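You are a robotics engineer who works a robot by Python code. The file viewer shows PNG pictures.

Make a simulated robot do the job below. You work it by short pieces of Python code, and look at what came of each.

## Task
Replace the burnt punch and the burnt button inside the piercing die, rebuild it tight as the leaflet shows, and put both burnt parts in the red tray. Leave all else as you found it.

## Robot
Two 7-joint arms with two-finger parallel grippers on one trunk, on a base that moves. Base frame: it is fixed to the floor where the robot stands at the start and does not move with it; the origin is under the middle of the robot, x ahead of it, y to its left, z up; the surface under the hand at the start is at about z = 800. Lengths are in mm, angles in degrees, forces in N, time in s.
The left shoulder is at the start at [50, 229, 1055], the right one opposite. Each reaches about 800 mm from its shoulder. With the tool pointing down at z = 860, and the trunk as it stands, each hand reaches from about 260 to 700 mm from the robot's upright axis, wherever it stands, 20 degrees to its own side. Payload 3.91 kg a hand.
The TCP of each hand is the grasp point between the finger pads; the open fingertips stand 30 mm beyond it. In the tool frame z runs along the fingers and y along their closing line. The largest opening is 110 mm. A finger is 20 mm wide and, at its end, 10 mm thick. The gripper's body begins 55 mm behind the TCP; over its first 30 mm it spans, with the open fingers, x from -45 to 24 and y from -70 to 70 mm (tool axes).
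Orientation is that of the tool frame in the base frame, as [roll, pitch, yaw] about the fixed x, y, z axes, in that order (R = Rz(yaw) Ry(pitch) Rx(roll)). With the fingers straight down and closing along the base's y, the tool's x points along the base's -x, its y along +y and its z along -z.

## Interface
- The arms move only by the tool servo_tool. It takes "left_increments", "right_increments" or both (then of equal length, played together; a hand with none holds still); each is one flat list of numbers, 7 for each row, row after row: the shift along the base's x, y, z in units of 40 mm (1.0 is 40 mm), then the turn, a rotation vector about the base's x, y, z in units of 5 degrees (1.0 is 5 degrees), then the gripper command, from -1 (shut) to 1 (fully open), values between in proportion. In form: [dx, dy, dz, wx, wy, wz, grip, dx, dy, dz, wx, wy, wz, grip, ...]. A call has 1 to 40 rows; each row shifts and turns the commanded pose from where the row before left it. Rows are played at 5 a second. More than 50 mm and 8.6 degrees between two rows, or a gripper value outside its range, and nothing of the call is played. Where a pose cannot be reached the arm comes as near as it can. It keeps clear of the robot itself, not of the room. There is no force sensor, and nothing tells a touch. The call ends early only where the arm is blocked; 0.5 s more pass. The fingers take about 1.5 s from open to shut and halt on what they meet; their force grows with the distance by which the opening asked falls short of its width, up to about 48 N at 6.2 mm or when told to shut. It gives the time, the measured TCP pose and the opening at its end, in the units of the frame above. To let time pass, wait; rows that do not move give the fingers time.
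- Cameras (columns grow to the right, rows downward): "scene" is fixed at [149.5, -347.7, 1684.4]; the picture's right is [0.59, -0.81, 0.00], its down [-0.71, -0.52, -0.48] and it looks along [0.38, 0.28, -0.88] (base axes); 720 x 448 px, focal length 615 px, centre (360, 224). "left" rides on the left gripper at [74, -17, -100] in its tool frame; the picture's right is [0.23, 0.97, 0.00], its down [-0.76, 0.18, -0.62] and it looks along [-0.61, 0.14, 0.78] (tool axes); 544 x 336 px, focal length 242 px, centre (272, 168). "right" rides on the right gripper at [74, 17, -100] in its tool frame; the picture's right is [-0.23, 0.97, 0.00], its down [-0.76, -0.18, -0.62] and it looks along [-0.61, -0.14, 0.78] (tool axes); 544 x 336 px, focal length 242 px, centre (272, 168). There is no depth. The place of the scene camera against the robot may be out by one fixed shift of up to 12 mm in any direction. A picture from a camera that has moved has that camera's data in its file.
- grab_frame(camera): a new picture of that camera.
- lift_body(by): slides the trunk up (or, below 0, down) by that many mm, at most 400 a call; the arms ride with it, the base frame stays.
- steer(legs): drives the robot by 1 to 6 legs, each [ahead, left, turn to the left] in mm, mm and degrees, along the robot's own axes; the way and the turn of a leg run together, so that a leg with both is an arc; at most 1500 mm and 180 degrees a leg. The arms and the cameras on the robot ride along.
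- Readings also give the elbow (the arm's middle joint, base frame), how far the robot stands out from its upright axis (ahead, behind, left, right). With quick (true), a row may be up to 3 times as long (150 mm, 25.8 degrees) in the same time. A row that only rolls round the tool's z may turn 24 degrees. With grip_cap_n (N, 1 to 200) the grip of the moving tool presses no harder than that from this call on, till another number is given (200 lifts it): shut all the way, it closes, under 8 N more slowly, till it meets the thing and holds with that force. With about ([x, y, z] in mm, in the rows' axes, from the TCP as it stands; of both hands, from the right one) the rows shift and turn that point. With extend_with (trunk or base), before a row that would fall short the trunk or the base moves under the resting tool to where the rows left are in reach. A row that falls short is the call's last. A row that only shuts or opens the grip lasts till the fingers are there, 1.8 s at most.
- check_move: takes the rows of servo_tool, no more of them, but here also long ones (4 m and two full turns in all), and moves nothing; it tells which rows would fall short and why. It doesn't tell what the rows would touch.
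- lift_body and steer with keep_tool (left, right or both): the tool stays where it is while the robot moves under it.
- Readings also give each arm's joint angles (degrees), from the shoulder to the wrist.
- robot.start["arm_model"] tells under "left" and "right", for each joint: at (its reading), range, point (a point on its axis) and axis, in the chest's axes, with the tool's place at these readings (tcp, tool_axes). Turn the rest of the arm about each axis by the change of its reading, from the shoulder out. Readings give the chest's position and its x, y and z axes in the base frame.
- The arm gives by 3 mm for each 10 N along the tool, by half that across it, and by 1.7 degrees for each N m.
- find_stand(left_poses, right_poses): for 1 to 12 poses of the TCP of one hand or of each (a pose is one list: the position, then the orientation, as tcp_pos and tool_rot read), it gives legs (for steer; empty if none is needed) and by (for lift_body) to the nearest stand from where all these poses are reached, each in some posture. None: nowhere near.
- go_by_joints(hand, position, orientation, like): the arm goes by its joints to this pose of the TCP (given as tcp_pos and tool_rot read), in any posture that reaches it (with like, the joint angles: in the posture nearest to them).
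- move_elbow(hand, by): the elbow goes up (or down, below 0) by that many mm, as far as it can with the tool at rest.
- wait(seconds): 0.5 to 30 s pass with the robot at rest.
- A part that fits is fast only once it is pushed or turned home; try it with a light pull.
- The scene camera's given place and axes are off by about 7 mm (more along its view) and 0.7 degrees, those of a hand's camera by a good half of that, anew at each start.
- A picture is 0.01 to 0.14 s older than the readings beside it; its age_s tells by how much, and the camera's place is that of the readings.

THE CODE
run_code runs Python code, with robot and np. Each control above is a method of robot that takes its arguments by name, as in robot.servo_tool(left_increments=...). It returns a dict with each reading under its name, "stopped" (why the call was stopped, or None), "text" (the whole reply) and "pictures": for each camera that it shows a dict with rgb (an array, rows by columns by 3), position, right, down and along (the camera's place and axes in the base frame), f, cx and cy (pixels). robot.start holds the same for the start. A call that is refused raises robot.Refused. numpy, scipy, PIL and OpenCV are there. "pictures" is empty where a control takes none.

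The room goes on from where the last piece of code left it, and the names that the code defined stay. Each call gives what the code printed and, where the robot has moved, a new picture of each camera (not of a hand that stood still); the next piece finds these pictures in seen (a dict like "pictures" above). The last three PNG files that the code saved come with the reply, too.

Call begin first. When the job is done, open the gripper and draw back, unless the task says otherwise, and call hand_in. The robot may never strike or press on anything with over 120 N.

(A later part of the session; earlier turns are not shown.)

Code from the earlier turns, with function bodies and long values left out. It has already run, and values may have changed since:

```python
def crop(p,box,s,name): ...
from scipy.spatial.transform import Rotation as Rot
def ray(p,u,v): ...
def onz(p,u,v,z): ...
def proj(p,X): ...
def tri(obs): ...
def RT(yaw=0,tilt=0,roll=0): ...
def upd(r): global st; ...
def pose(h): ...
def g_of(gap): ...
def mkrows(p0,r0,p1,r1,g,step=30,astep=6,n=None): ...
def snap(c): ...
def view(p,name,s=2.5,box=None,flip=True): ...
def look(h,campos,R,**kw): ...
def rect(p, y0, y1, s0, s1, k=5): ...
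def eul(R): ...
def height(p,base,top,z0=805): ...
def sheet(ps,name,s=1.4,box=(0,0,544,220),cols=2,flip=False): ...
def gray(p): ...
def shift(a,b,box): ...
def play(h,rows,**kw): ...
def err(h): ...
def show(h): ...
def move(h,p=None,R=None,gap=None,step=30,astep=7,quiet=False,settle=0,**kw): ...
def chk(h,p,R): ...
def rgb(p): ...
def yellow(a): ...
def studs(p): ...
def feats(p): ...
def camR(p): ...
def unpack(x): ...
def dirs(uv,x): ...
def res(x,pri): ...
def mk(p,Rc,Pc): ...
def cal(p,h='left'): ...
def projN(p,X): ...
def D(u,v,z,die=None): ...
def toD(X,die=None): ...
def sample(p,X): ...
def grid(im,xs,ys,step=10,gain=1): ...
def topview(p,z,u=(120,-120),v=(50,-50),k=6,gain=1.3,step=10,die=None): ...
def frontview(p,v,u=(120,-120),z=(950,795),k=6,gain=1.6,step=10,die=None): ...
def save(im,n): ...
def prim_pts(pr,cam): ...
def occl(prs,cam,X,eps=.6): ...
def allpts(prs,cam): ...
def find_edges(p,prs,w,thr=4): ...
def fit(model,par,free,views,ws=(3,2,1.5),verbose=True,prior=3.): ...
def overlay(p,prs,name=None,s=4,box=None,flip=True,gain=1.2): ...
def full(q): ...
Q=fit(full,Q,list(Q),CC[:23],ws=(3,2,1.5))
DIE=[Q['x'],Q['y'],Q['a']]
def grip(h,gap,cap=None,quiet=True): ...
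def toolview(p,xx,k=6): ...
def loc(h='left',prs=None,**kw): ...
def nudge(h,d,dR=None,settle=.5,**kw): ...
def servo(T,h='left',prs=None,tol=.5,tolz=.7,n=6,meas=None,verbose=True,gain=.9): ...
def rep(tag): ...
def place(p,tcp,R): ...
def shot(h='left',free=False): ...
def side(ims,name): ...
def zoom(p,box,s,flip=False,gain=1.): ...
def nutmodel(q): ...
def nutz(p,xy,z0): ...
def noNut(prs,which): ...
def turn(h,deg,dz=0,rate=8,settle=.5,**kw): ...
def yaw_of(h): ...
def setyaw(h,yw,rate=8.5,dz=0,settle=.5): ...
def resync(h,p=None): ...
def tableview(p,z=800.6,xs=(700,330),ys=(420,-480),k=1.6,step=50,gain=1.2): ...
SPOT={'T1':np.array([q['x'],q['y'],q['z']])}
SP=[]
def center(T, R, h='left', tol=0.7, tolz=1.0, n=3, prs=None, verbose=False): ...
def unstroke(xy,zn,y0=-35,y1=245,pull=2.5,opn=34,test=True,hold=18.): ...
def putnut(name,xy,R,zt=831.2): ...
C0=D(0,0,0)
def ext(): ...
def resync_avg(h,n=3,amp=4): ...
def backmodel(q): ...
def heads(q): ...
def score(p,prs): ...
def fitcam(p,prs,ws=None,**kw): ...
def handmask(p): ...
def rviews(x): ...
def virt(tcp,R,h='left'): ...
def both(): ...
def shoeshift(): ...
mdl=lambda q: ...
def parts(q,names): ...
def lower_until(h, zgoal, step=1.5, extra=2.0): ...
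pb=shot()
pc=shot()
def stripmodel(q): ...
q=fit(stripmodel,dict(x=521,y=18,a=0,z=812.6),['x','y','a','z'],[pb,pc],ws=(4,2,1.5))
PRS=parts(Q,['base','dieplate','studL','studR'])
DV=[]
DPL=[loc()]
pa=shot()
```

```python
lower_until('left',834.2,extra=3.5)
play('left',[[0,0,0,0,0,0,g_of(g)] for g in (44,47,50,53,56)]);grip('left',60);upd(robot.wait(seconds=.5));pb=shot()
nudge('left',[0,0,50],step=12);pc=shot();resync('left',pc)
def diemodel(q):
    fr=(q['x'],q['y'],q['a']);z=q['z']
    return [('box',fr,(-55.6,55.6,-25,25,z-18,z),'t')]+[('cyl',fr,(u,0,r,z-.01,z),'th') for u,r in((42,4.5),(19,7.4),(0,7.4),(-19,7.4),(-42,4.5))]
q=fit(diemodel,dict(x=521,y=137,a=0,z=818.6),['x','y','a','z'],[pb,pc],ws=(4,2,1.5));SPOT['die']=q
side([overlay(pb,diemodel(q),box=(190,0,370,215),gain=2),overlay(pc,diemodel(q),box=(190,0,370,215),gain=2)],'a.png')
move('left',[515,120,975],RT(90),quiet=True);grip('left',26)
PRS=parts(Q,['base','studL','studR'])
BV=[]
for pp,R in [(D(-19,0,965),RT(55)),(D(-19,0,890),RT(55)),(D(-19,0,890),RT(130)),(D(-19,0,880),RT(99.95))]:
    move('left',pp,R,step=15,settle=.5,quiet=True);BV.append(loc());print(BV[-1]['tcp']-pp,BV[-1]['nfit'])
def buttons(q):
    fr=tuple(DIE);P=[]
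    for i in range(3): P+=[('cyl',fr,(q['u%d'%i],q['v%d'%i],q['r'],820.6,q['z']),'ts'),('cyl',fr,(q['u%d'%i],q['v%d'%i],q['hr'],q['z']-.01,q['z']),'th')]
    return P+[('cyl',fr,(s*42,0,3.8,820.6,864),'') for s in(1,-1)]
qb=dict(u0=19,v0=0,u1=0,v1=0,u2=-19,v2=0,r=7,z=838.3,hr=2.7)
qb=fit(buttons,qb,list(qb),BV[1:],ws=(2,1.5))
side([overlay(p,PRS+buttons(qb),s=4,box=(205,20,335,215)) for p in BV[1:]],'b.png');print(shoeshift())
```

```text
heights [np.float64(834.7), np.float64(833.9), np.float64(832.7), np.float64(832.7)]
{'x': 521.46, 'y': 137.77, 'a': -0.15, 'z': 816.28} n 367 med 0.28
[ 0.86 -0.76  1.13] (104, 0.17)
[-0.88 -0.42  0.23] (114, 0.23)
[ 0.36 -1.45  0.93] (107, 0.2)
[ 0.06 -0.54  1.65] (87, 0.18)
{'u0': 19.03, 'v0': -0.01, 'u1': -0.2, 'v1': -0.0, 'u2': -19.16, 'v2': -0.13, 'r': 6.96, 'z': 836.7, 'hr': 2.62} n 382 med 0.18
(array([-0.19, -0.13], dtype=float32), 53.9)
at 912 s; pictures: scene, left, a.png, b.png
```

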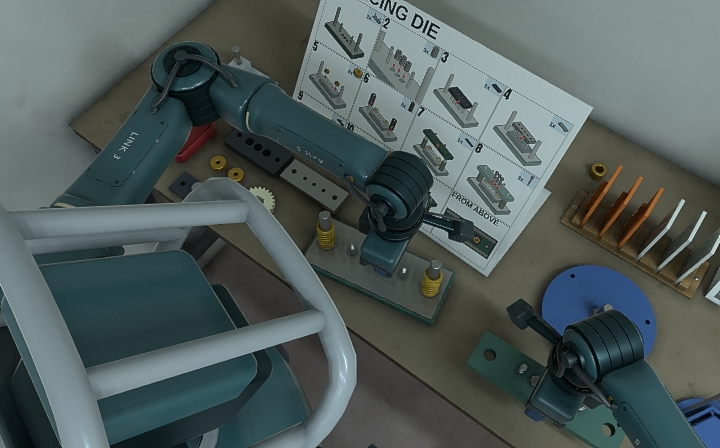

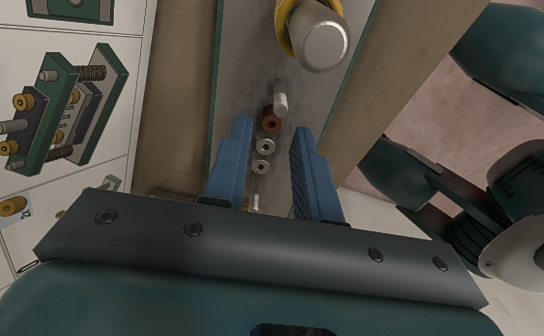

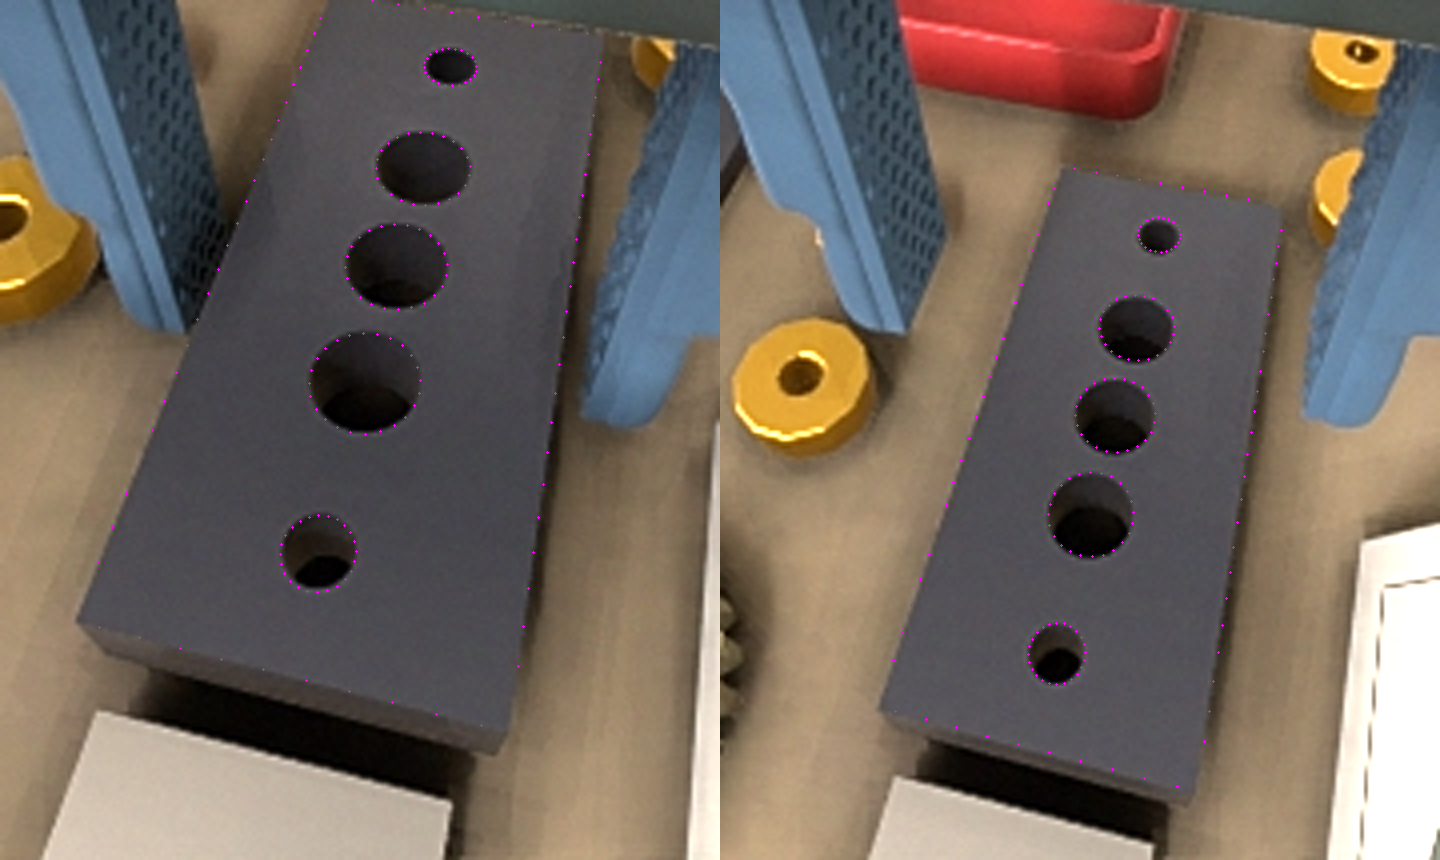

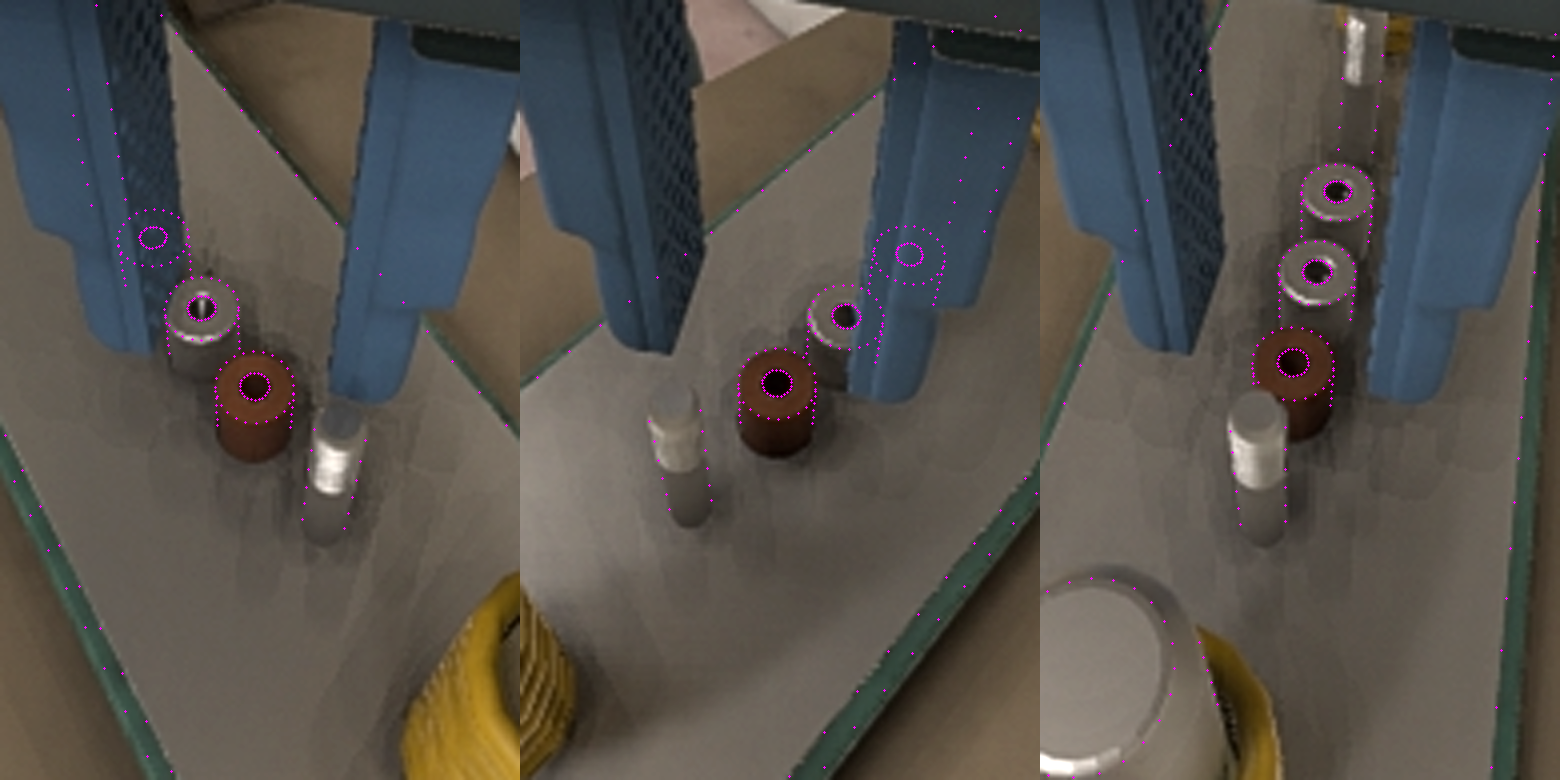

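```python
Q['zd']=836.7
def un(i,x,y): return (400-(x-750*(i%2))/3,200-(y-540*(i//2))/3)
pb_=tri([(SP[i],*un(i,*xy)) for i,xy in enumerate([(477,276),(1160,383),(364,926),(1207,938)])]);print('button top',pb_)
pp_=tri([(SP[i],*un(i,*xy)) for i,xy in enumerate([(420,113),(1094,212),(412,746),(1133,753)])]);print('punch top',pp_)
print('screw',tri([(SP[i],*un(i,*xy)) for i,xy in enumerate([(556,330),(1247,435),(399,1044),(1296,996)])]))
print('plate corner',tri([(SP[i],*un(i,*xy)) for i,xy in [(0,(533,397)),(1,(1219,513)),(2,(320,1068)),(3,(1292,1075))]]))
print('block corner',tri([(SP[i],*un(i,*xy)) for i,xy in [(0,(418,224)),(1,(1100,330)),(2,(360,845)),(3,(1138,885))]]))
def btn(u,v=0,z=836.7,fr=None): 
    fr=fr or tuple(DIE);return [('cyl',fr,(u,v,6.95,z-16,z),'ts'),('cyl',fr,(u,v,2.62,z-.01,z),'th')]
PRS=parts(Q,['base','studL','studR'])+btn(19)+btn(0)+btn(-19.1)
B2=D(-19.1,0,0)
p=center(D(-19.1,0,875),RT(99.95))
nudge('left',[0,0,-20],step=5)
p=center(D(-19.1,0,855),RT(99.95),tol=.4,tolz=.8,n=5,verbose=True)
overlay(p,PRS,'a.png',s=5,box=(205,20,335,215))
```

```text
button top (array([620.08, 239.02, 825.19]), [0.4439056433950612, 0.45475048508168525, 0.2568924486469756, 0.7743613546793396])
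punch top (array([631.39, 274.36, 865.64]), [0.7835891012316918, 0.37444815898184963, 0.26218298971484355, 0.6660745495423123])
screw (array([631.22, 213.22, 806.34]), [0.31637259786327654, 0.4602393765728902, 0.44933545293924, 0.8250674518193939])
plate corner (array([609.61, 206.34, 806.49]), [0.17872353307598443, 0.5166992597429046, 0.5526750421351639, 0.6353028035684465])
block corner (array([617.56, 260.4 , 833.48]), [0.42361255439440704, 0.8472836192430933, 1.1854984773932074, 1.3854777744925901])
  e [-0.69  0.34 -1.16] [-0.14 -0.06 -0.14] (233, 0.19)
  e [0.33 0.49 0.22] [-0.15 -0.07 -0.09] (239, 0.2)
  e [0.53 0.03 0.59] [-0.13 -0.07 -0.1 ] (234, 0.19)
  e [-0.37  0.65  0.45] [-0.16 -0.08 -0.06] (239, 0.21)
  e [-0.05 -0.23  0.18] [-0.09 -0.12 -0.07] (237, 0.21)
at 919 s; pictures: scene, left, a.png
```

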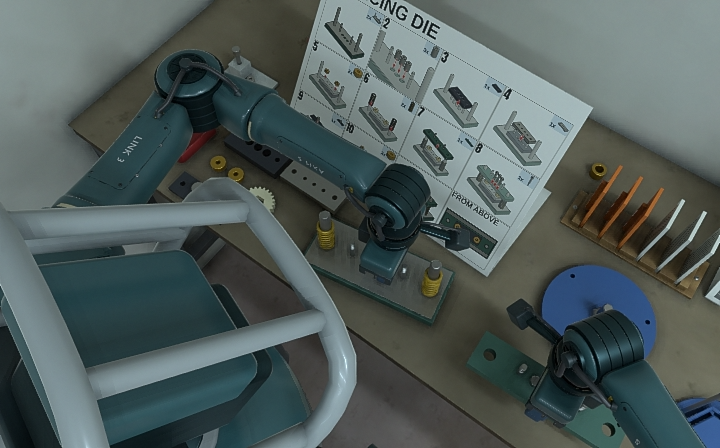

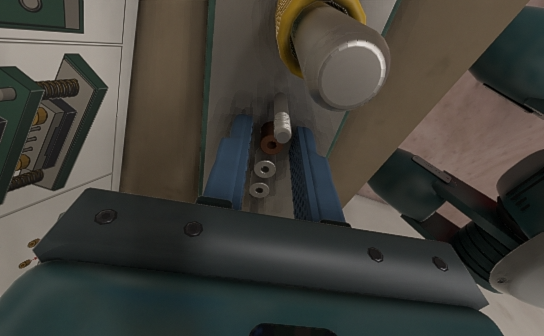

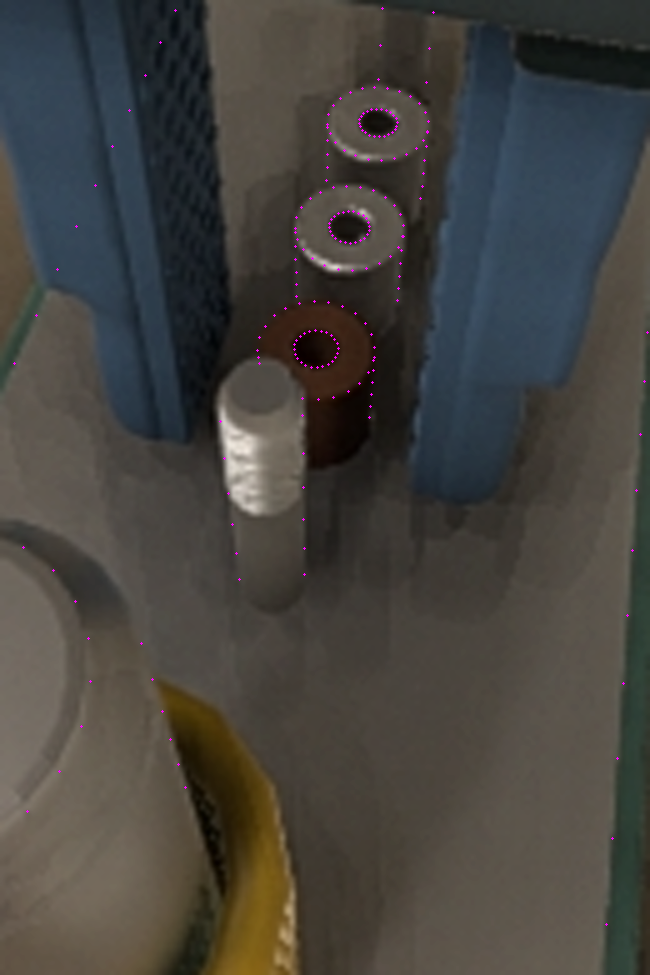

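```python
print(grip('left',0,cap=25));upd(robot.wait(seconds=.5))
BTL=[loc()];print(BTL[0]['tcp']-B2)
PRS=parts(Q,['base','studL','studR'])+btn(19)+btn(0)
for dz in (3,4,12):
    nudge('left',[0,0,dz],step=1.5);BTL.append(loc());print(BTL[-1]['tcp']-B2,err('left'))
side([zoom(p,(225,80,325,205),4,True,1.5) for p in BTL],'a.png')
def intool(p,X): return p['R'].inv().apply(np.asarray(X)-p['tcp'])
def held(p,model,dz,free=('x','y'),ws=(3,1.5),**kw):
    X=p['tcp']+p['R'].apply([0,0,dz]);q=fit(model,dict(x=X[0],y=X[1],z=X[2],**kw),list(free),[p],ws=ws,verbose=False);return np.array([q['x'],q['y'],q['z']]),q
btnmodel=lambda q:btn(0,0,q['z'],(q['x'],q['y'],0))
for p in BTL: print(intool(p,held(p,btnmodel,18.1)[0]))
```

```text
12.9
[ -0.09   0.51 855.26]
[  0.19   0.65 858.03] (array([-0.27,  0.36, -0.02]), array([-0.07, -0.22, -0.02]))
[  0.41  -0.16 862.71] (array([ 0.33, -0.54, -1.22]), array([-0.07, -0.22, -0.02]))
[  0.21   0.35 874.67] (array([ 0.23,  0.06, -1.02]), array([-0.07, -0.22, -0.02]))
[ 0.65 -0.12 18.1 ]
[ 0.66 -0.06 18.1 ]
[ 0.53 -0.15 18.1 ]
[ 0.61 -0.13 18.1 ]
at 925 s; pictures: scene, left, a.png
```

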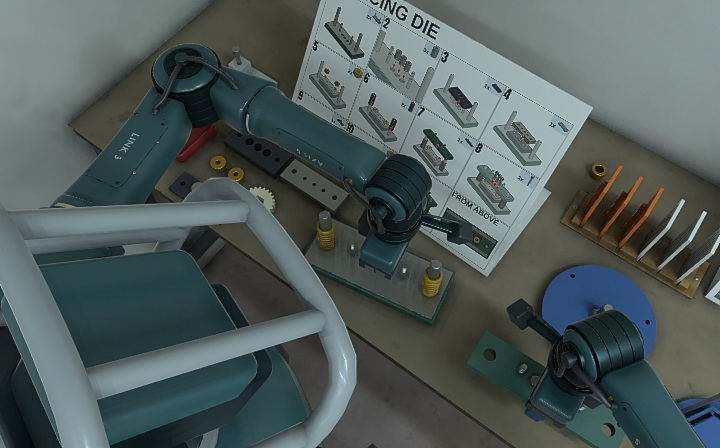

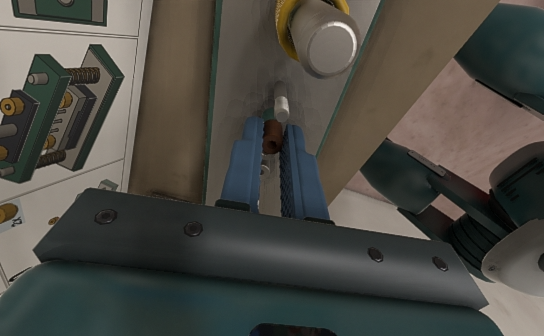

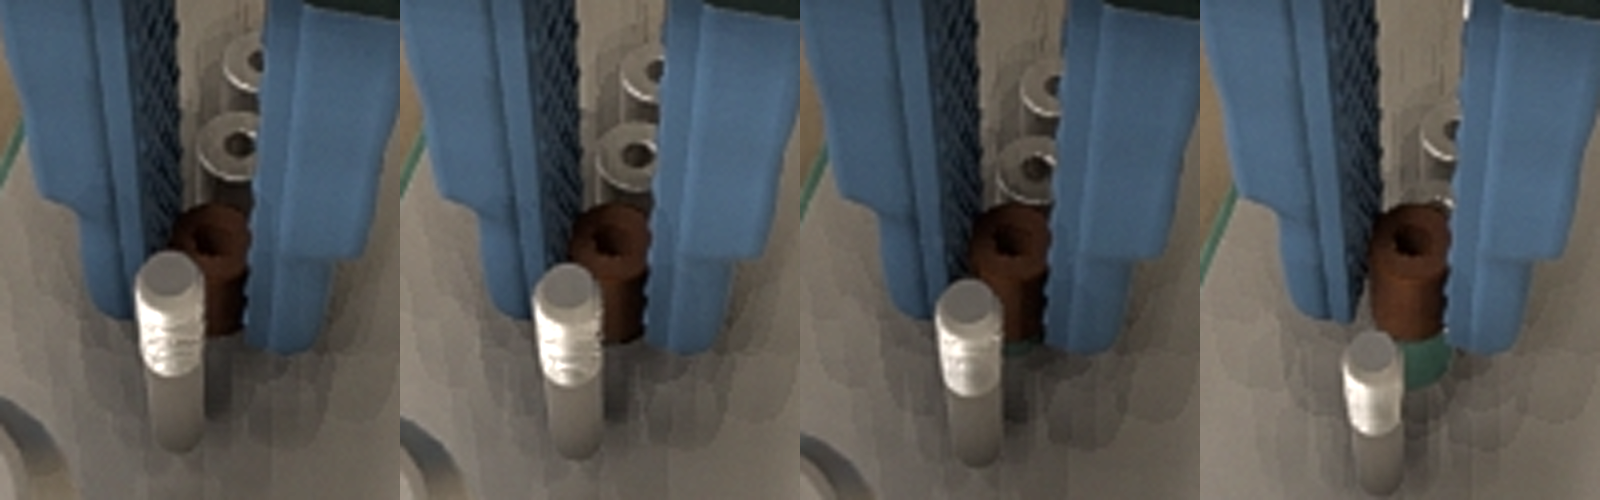

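```python
nudge('left',[0,0,100],step=15,settle=.5);resync('left')
move('left',[404,26,975],RT(70),quiet=True);ext()
move('left',[404,26,880],RT(70),step=20,settle=.5,quiet=True)
move('left',[404,26,848],RT(70),step=8,settle=.5)
lower_until('left',837.8,extra=2)
play('left',[[0,0,0,0,0,0,g_of(g)] for g in (10,12,14,16,18,20)]);grip('left',28);upd(robot.wait(seconds=.5));pb=shot()
nudge('left',[0,0,45],step=10);pc=shot();resync('left',pc)
q=fit(btnmodel,dict(x=404,y=26,z=819.6),['x','y','z'],[pb,pc],ws=(4,2,1.5));SPOT['oldbtn']=q
side([overlay(p,btnmodel(q),box=(205,50,335,200),s=5) for p in(pb,pc)],'a.png')
move('left',[420,50,960],RT(70),quiet=True)
move('left',[600,230,930],RT(80),quiet=True)
move('left',[620,239,900],RT(85),settle=.5);ext()
NB=[shot()]
q=fit(btnmodel,dict(x=620,y=239,z=825.2),['x','y','z'],SP+NB,ws=(3,2,1.5));SPOT['newbtn']=q
overlay(NB[0],btnmodel(q),'b.png',box=(205,20,335,200),s=5)
```

```text
left extent y 368.4 elbow [321.4, 307.1, 1090.4]
left cmd [404.  26. 848.] err [1.2 1.1 0.9] [ 0.07  0.19 -0.1 ] gap 12.9 q [84.4, 57.9, -87.9, 134.4, -94.0, 90.2, -34.0] t 933.3
heights [np.float64(837.6), np.float64(837.9), np.float64(838.0)]
{'x': 404.78, 'y': 26.98, 'z': 820.33} n 117 med 0.41
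left cmd [620. 239. 900.] err [-0.7 -0.9 -0.9] [ 0.31  0.07 -0.2 ] gap 28.4 q [87.9, 54.7, -80.7, 71.9, -93.7, 96.9, -78.6] t 947.3
left extent y 362.8 elbow [326.4, 302.4, 1051.4]
{'x': 620.29, 'y': 239.22, 'z': 825.1} n 298 med 0.4
at 947 s; pictures: scene, left, a.png, b.png
```

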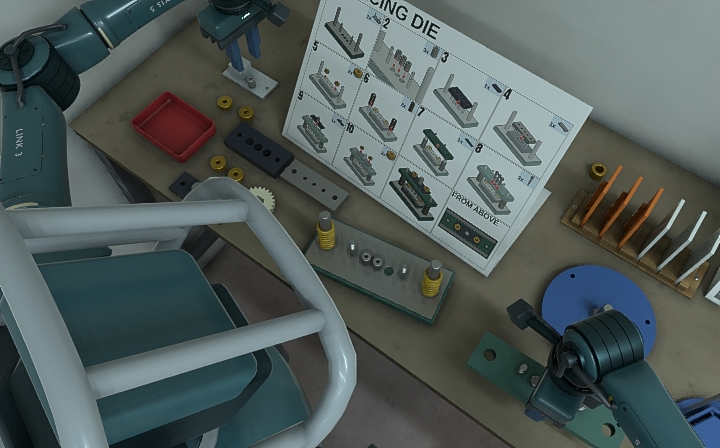

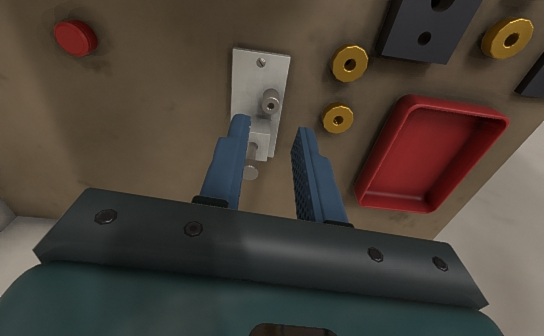

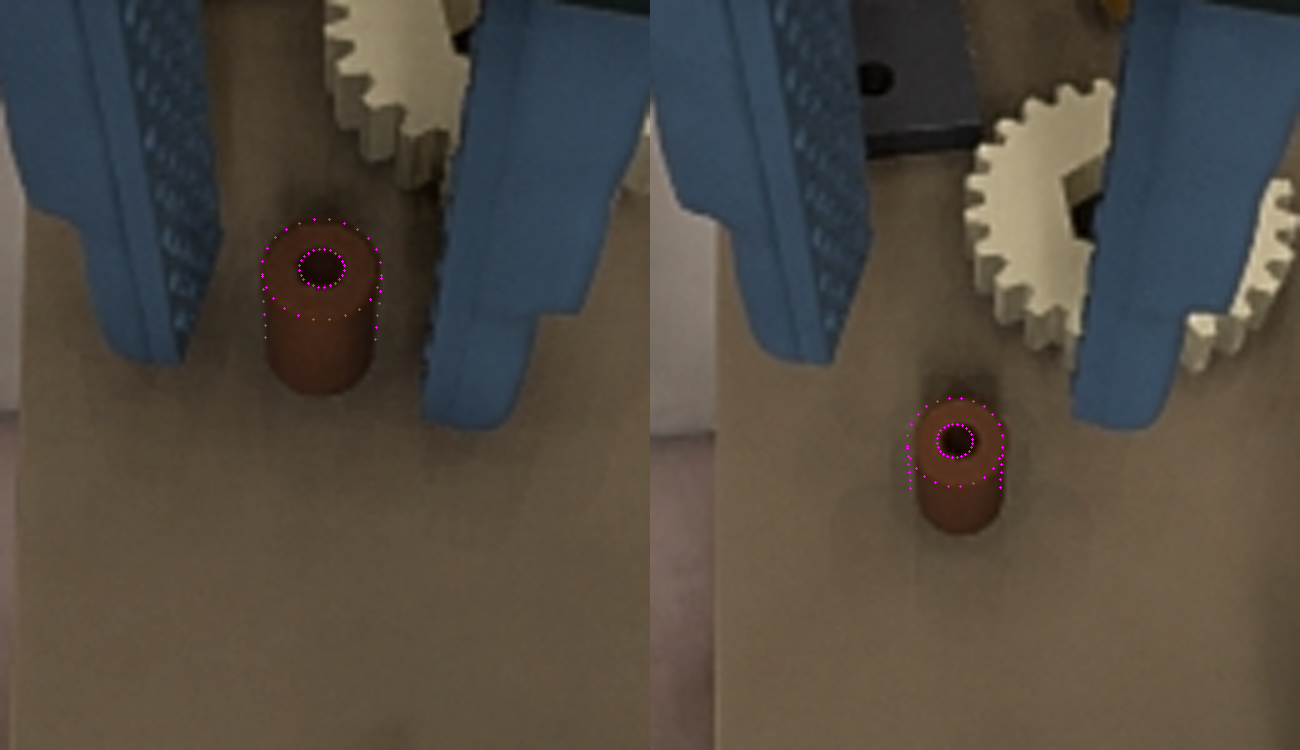

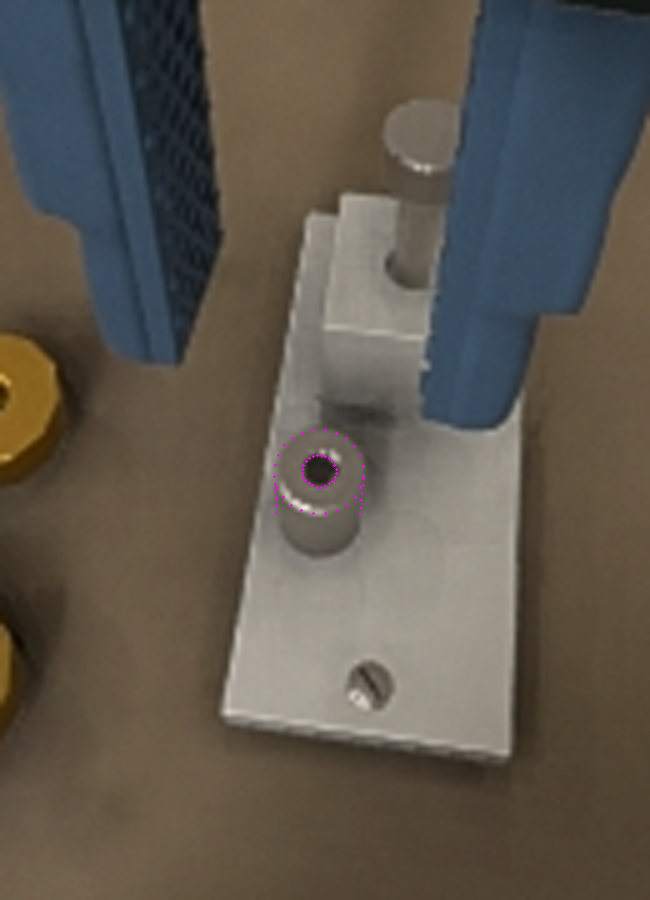

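```python
def center_on(model,dz,R,q0,free=('x','y'),h='left',tol=.45,tolz=1.,n=4,off=(0,0),verbose=True):
    # servo on an object of known height: the object is to lie dz ahead of the TCP on the tool axis
    q=dict(q0)
    for i in range(n+1):
        p=shot(h);q=fit(model,q,list(free),[p],ws=(3,1.5),verbose=False)
        T=np.array([q['x'],q['y'],q['z']])-R.apply([off[0],off[1],dz]);e=T-p['tcp'];a=(R*p['R'].inv()).as_rotvec(degrees=True)
        if verbose: print('  e',e,a,{k:round(float(q[k]),2) for k in free})
        if (np.hypot(*e[:2])<tol and abs(e[2])<tolz and np.linalg.norm(a)<.45) or i==n: break
        if np.linalg.norm(e)>8: raise RuntimeError('large error')
        nudge(h,e*np.array([.8,.8,.6]),Rot.from_rotvec(a*.7,degrees=True) if np.linalg.norm(a)>.3 else None)
    resync(h,p);return p,q
q=SPOT['newbtn']
move('left',[q['x'],q['y'],900],RT(62),quiet=True)
move('left',[q['x'],q['y'],865],RT(62),step=10,settle=.5,quiet=True)
p,q=center_on(btnmodel,40,RT(62),q,tol=.8,n=2)
nudge('left',[0,0,-21.8],step=6)
p,q=center_on(btnmodel,18.1,RT(62),q,free=('x','y','z'))
overlay(p,btnmodel(q),'a.png',box=(205,50,335,205),s=5)
```

```text
e [1.36 1.41 0.18] [ 0.08  0.1  -0.1 ] {'x': 619.66, 'y': 238.72}
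  e [-0.14 -0.11  0.15] [ 0.11  0.13 -0.1 ] {'x': 620.09, 'y': 238.92}
  e [ 0.18 -0.34 -0.57] [ 0.07  0.11 -0.1 ] {'x': 620.24, 'y': 238.87, 'z': 825.71}
at 953 s; pictures: scene, left, a.png
```

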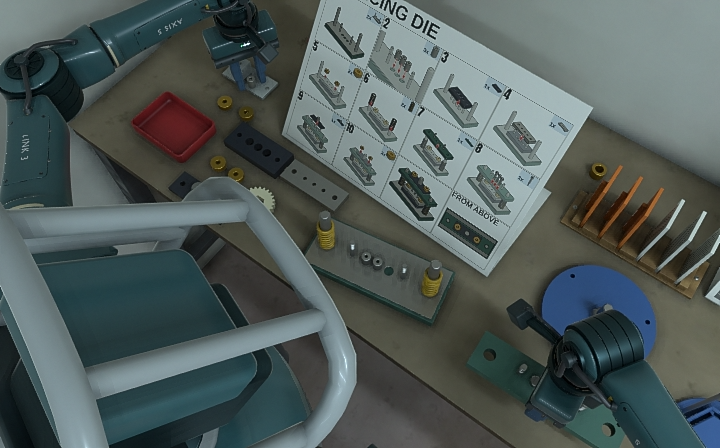

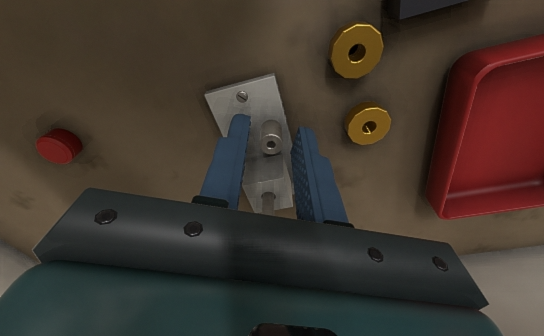

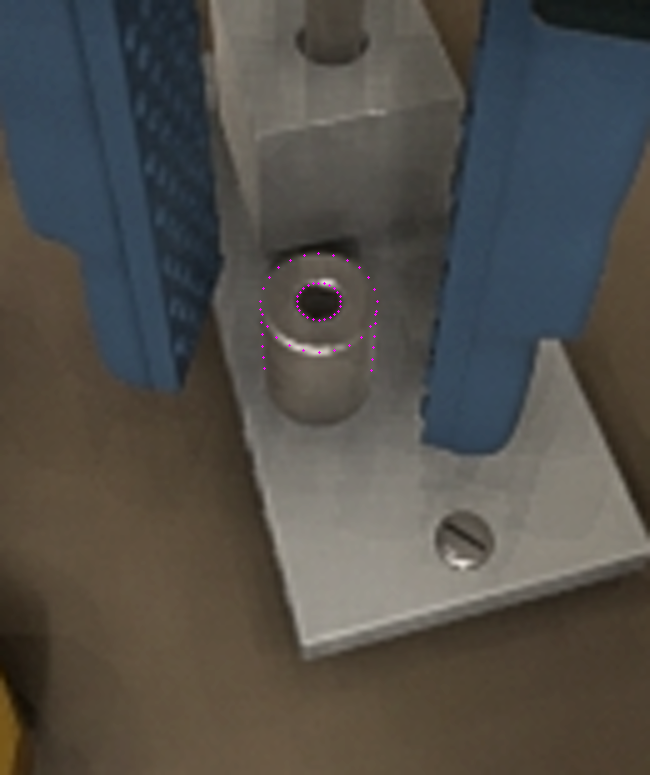

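```python
print(grip('left',0,cap=25));upd(robot.wait(seconds=.5))
nudge('left',[0,0,30],step=6);pn=shot()
print(intool(pn,held(pn,btnmodel,18.6)[0]),intool(pn,held(pn,btnmodel,18.6,('x','y','z'))[0]),intool(BTL[-1],held(BTL[-1],btnmodel,18.1,('x','y','z'))[0]))
nudge('left',[0,0,50],step=20,settle=0)
move('left',[540,180,975],RT(70),quiet=True)
move('left',D(-19.1,0,975),RT(99.95),quiet=True)
move('left',D(-19.1,0,895),RT(99.95),step=15,settle=.5,quiet=True)
PRS=parts(Q,['base','studL','studR'])+btn(19)+btn(0)
p=center(D(-19.1,0,895),RT(99.95),verbose=True)
rec=lambda q:[('cyl',tuple(DIE),(q['u'],q['v'],q['r'],820.59,820.6),'th'),('cyl',tuple(DIE),(-42,0,3.8,820.6,865),'')]
qr=fit(rec,dict(u=-19,v=0,r=7.4),['u','v','r'],[p],ws=(2,1.5))
side([overlay(p,PRS+rec(qr),box=(215,50,335,205),s=5,gain=1.5),zoom(BTL[-1],(215,50,335,205),5,True,1.5)],'a.png')
```

```text
12.0
[ 0.48  0.05 18.6 ] [-6.13  1.65 28.77] [ 1.15 -0.27 17.23]
  e [-0.62  0.12 -0.49] [ 0.07 -0.09  0.15] (120, 0.17)
{'u': -19.32, 'v': -0.19, 'r': 7.37} n 21 med 0.07
at 964 s; pictures: scene, left, a.png
```

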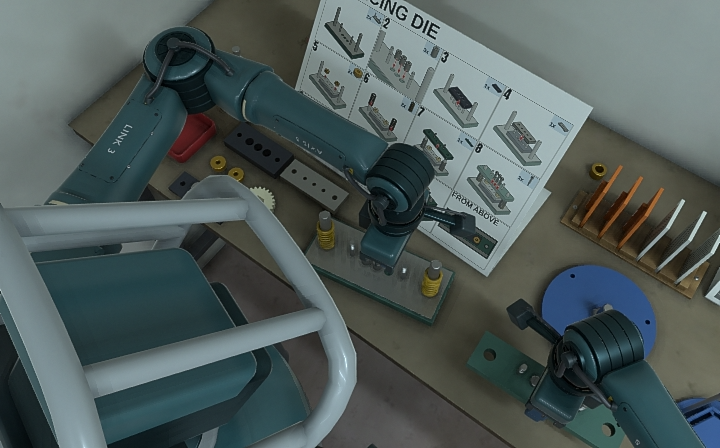

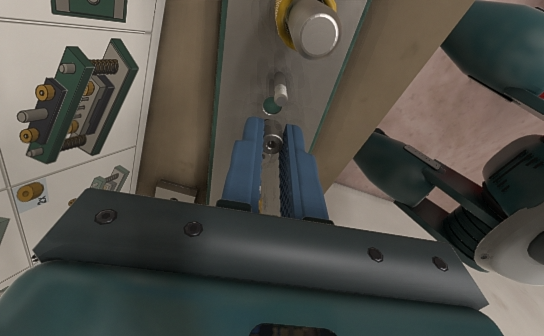

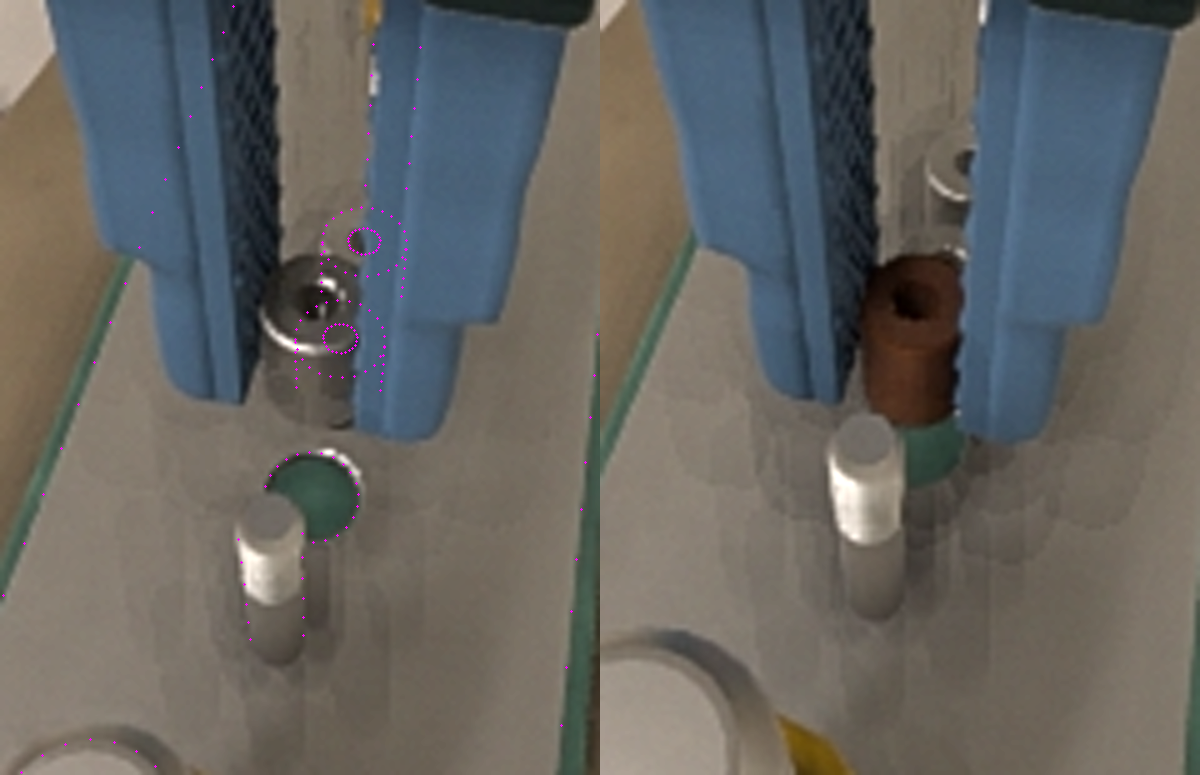

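```python
TB=D(-18.6,0,0)
def occl_cyl(xy,r,z0,z1): return [('cyl',(xy[0],xy[1],0),(0,0,r,z0,z1),'')]
base_prs=parts(Q,['base','studL','studR'])+btn(19)+btn(0)
nudge('left',[0,0,-27],step=6)
PRS=base_prs+occl_cyl(TB,7.5,830,850)
p=center([TB[0],TB[1],868],RT(99.95),tol=.6,verbose=True)
nudge('left',[0,0,-7.5],step=2)
PRS=base_prs+occl_cyl(TB,7.5,820,843)
p=center([TB[0],TB[1],860.5],RT(99.95),tol=.35,tolz=.9,n=6,verbose=True);ims=[p]
for i in range(4):
    nudge('left',[0,0,-1.7],step=1);p=loc();print(p['tcp']-TB,p['nfit']);ims.append(p)
side([zoom(p,(225,80,325,205),3.3,True,1.5) for p in ims],'a.png')
```

```text
e [ 0.72  0.18 -0.55] [ 0.08 -0.13  0.14] (105, 0.19)
  e [-1.15  0.19  0.25] [ 0.07 -0.21  0.16] (118, 0.14)
  e [-0.21  0.28 -0.38] [ 0.04 -0.13  0.13] (115, 0.17)
  e [ 0.11  0.1  -0.11] [ 0.05 -0.18  0.15] (116, 0.17)
[  0.43  -0.48 859.19] (123, 0.17)
[ -0.2   -1.07 857.37] (99, 0.19)
[ -0.4   -0.54 855.95] (113, 0.19)
[ -0.18  -0.41 855.12] (111, 0.19)
at 974 s; pictures: scene, left, a.png
```

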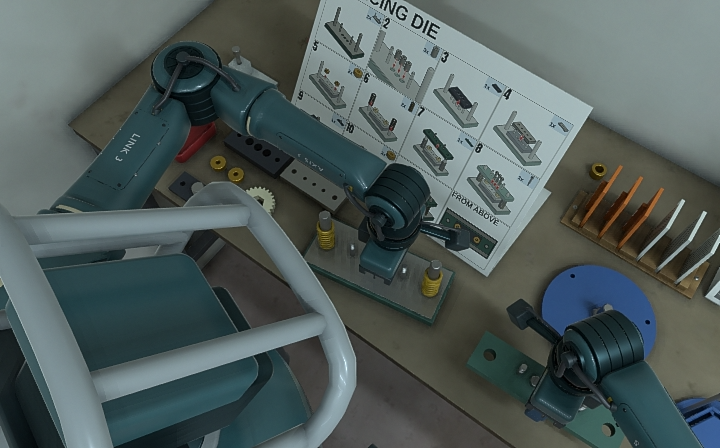

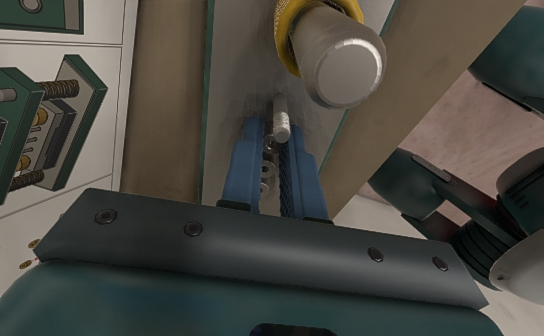

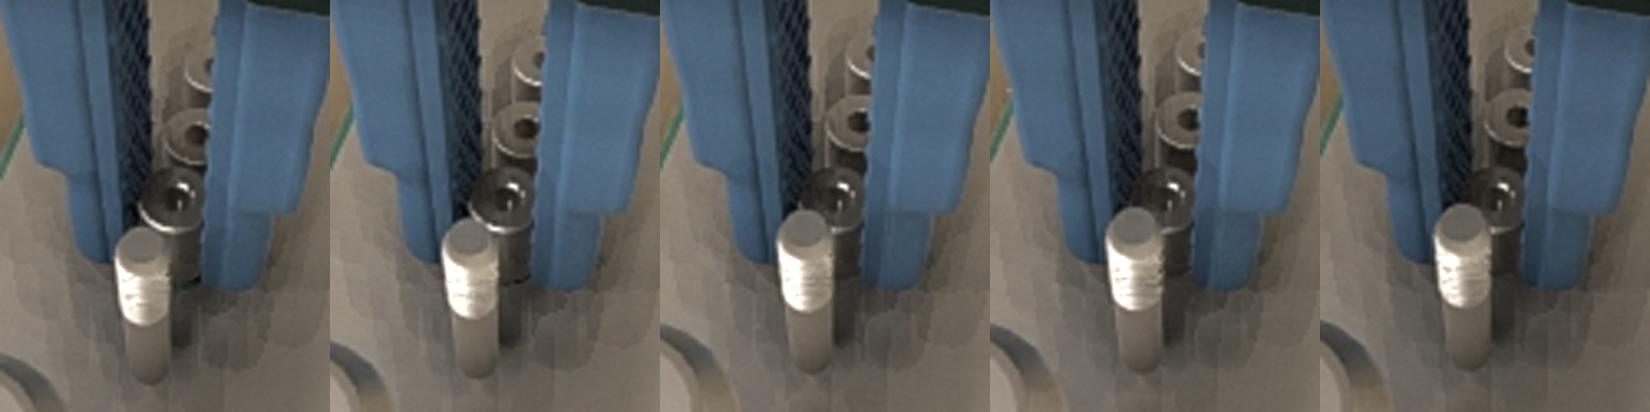

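```python
play('left',[[0,0,0,0,0,0,g_of(g)] for g in (10,12,14,16,18,20)]);grip('left',28);upd(robot.wait(seconds=.5))
PRS=base_prs
BV2=[loc()]
nudge('left',[0,0,25],step=6);BV2.append(loc());resync('left',BV2[-1])
for R in (RT(55),RT(130)):
    move('left',D(-15,0,895),R,settle=.5,quiet=True);BV2.append(loc())
def buttons(q):
    fr=tuple(DIE);P=[]
    for i in range(3): P+=btn(q['u%d'%i],q['v%d'%i],q['z%d'%i])
    return P+[('cyl',fr,(s*42,0,3.8,820.6,865),'') for s in(1,-1)]
qb=dict(u0=19,v0=0,u1=0,v1=0,u2=-19,v2=0,z0=836.7,z1=836.7,z2=836.7)
qb=fit(buttons,qb,list(qb),BV2,ws=(2,1.5))
side([overlay(p,buttons(qb),s=4,box=(205,50,335,215),gain=1.5) for p in BV2[1:]],'a.png')
```

```text
{'u0': 18.96, 'v0': 0.04, 'u1': -0.16, 'v1': -0.01, 'u2': -19.44, 'v2': -0.26, 'z0': 836.74, 'z1': 836.82, 'z2': 836.75} n 580 med 0.15
at 985 s; pictures: scene, left, a.png
```

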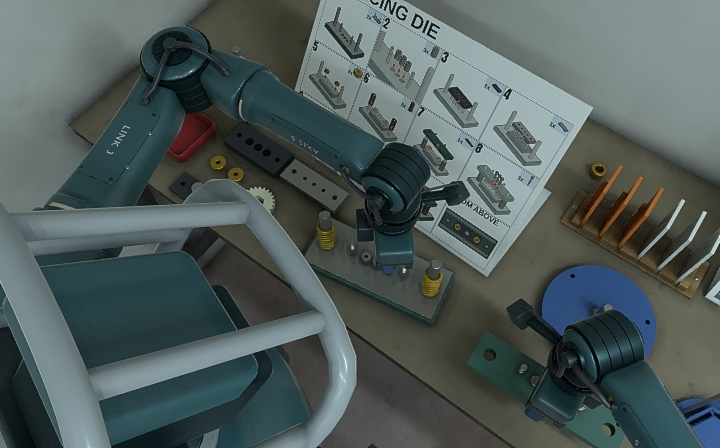

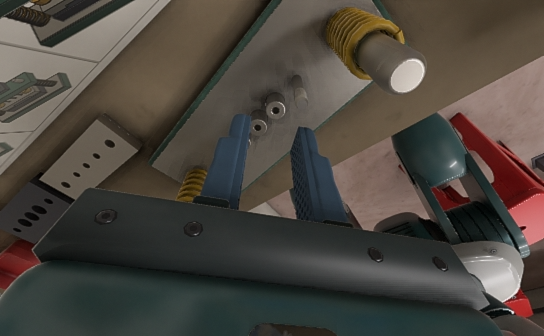

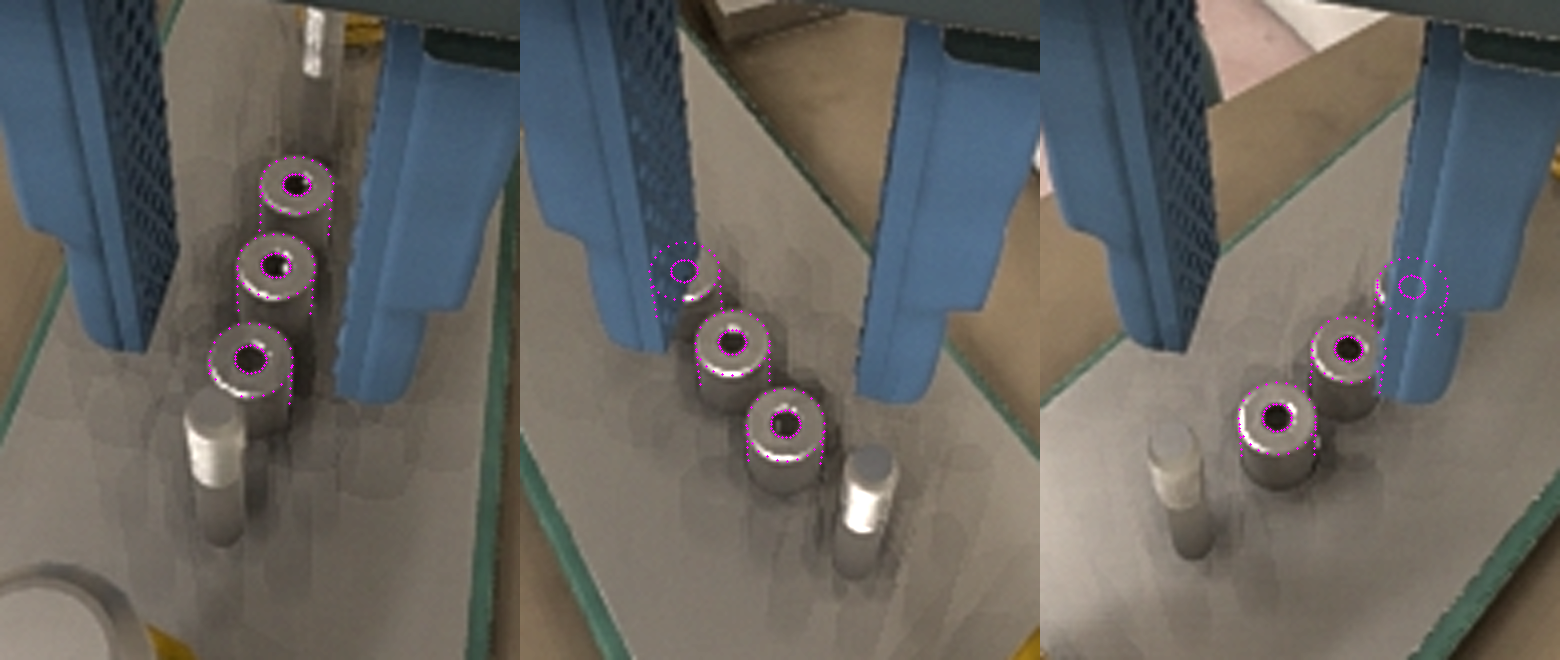

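```python
move('left',D(-15,0,975),RT(100),quiet=True)
q=dict(SPOT['die'],z=816.6);R=RT(90+q['a'])
move('left',[q['x'],q['y'],975],R,quiet=True);grip('left',60)
move('left',[q['x'],q['y'],862],R,step=15,settle=.5,quiet=True)
p,q=center_on(diemodel,45.4,R,q,free=('x','y','a'),tol=.8,n=2)
nudge('left',[0,0,-27.9],step=6)
p,q=center_on(diemodel,17.5,R,q,free=('x','y','a','z'),tol=.6)
print(grip('left',0,cap=200));upd(robot.wait(seconds=.5))
nudge('left',[0,0,40],step=6);pn=shot()
def inhand(p,model,dz,a0):
    X,q=held(p,model,dz,('x','y','z','a'),a=a0);xx=p['R'].apply([-1,0,0]);return intool(p,X),q['a']-(np.degrees(np.arctan2(xx[1],xx[0]))-90)
print(inhand(pn,diemodel,17.5,0),inhand(DPL[-1],diemodel,17.5,10),inhand(DPL[0],diemodel,17.5,10))
side([zoom(p,(190,0,370,215),3.5,True,1.8) for p in (pn,DPL[-1])],'a.png')
```

```text
e [0.63 0.8  1.55] [ 0.15 -0.02 -0.35] {'x': 521.73, 'y': 136.24, 'a': -0.14}
  e [-0.18 -0.    0.  ] [ 0.1  -0.1   0.17] {'x': 521.49, 'y': 137.11, 'a': -0.21}
  e [-0.56 -0.33 -0.82] [ 0.12 -0.11  0.12] {'x': 521.72, 'y': 137.11, 'a': -0.17, 'z': 816.47}
  e [ 0.42 -0.16 -0.7 ] [ 0.15 -0.16  0.17] {'x': 521.03, 'y': 137.5, 'a': -0.2, 'z': 816.22}
50.0
(array([-0.18, -0.16, 17.97]), np.float64(-0.005105996548042113)) (array([ 0.31, -0.1 , 16.4 ]), np.float64(-0.05438987516576432)) (array([ 0.23, -0.21, 16.28]), np.float64(0.04335365672026015))
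at 1001 s; pictures: scene, left, a.png
```

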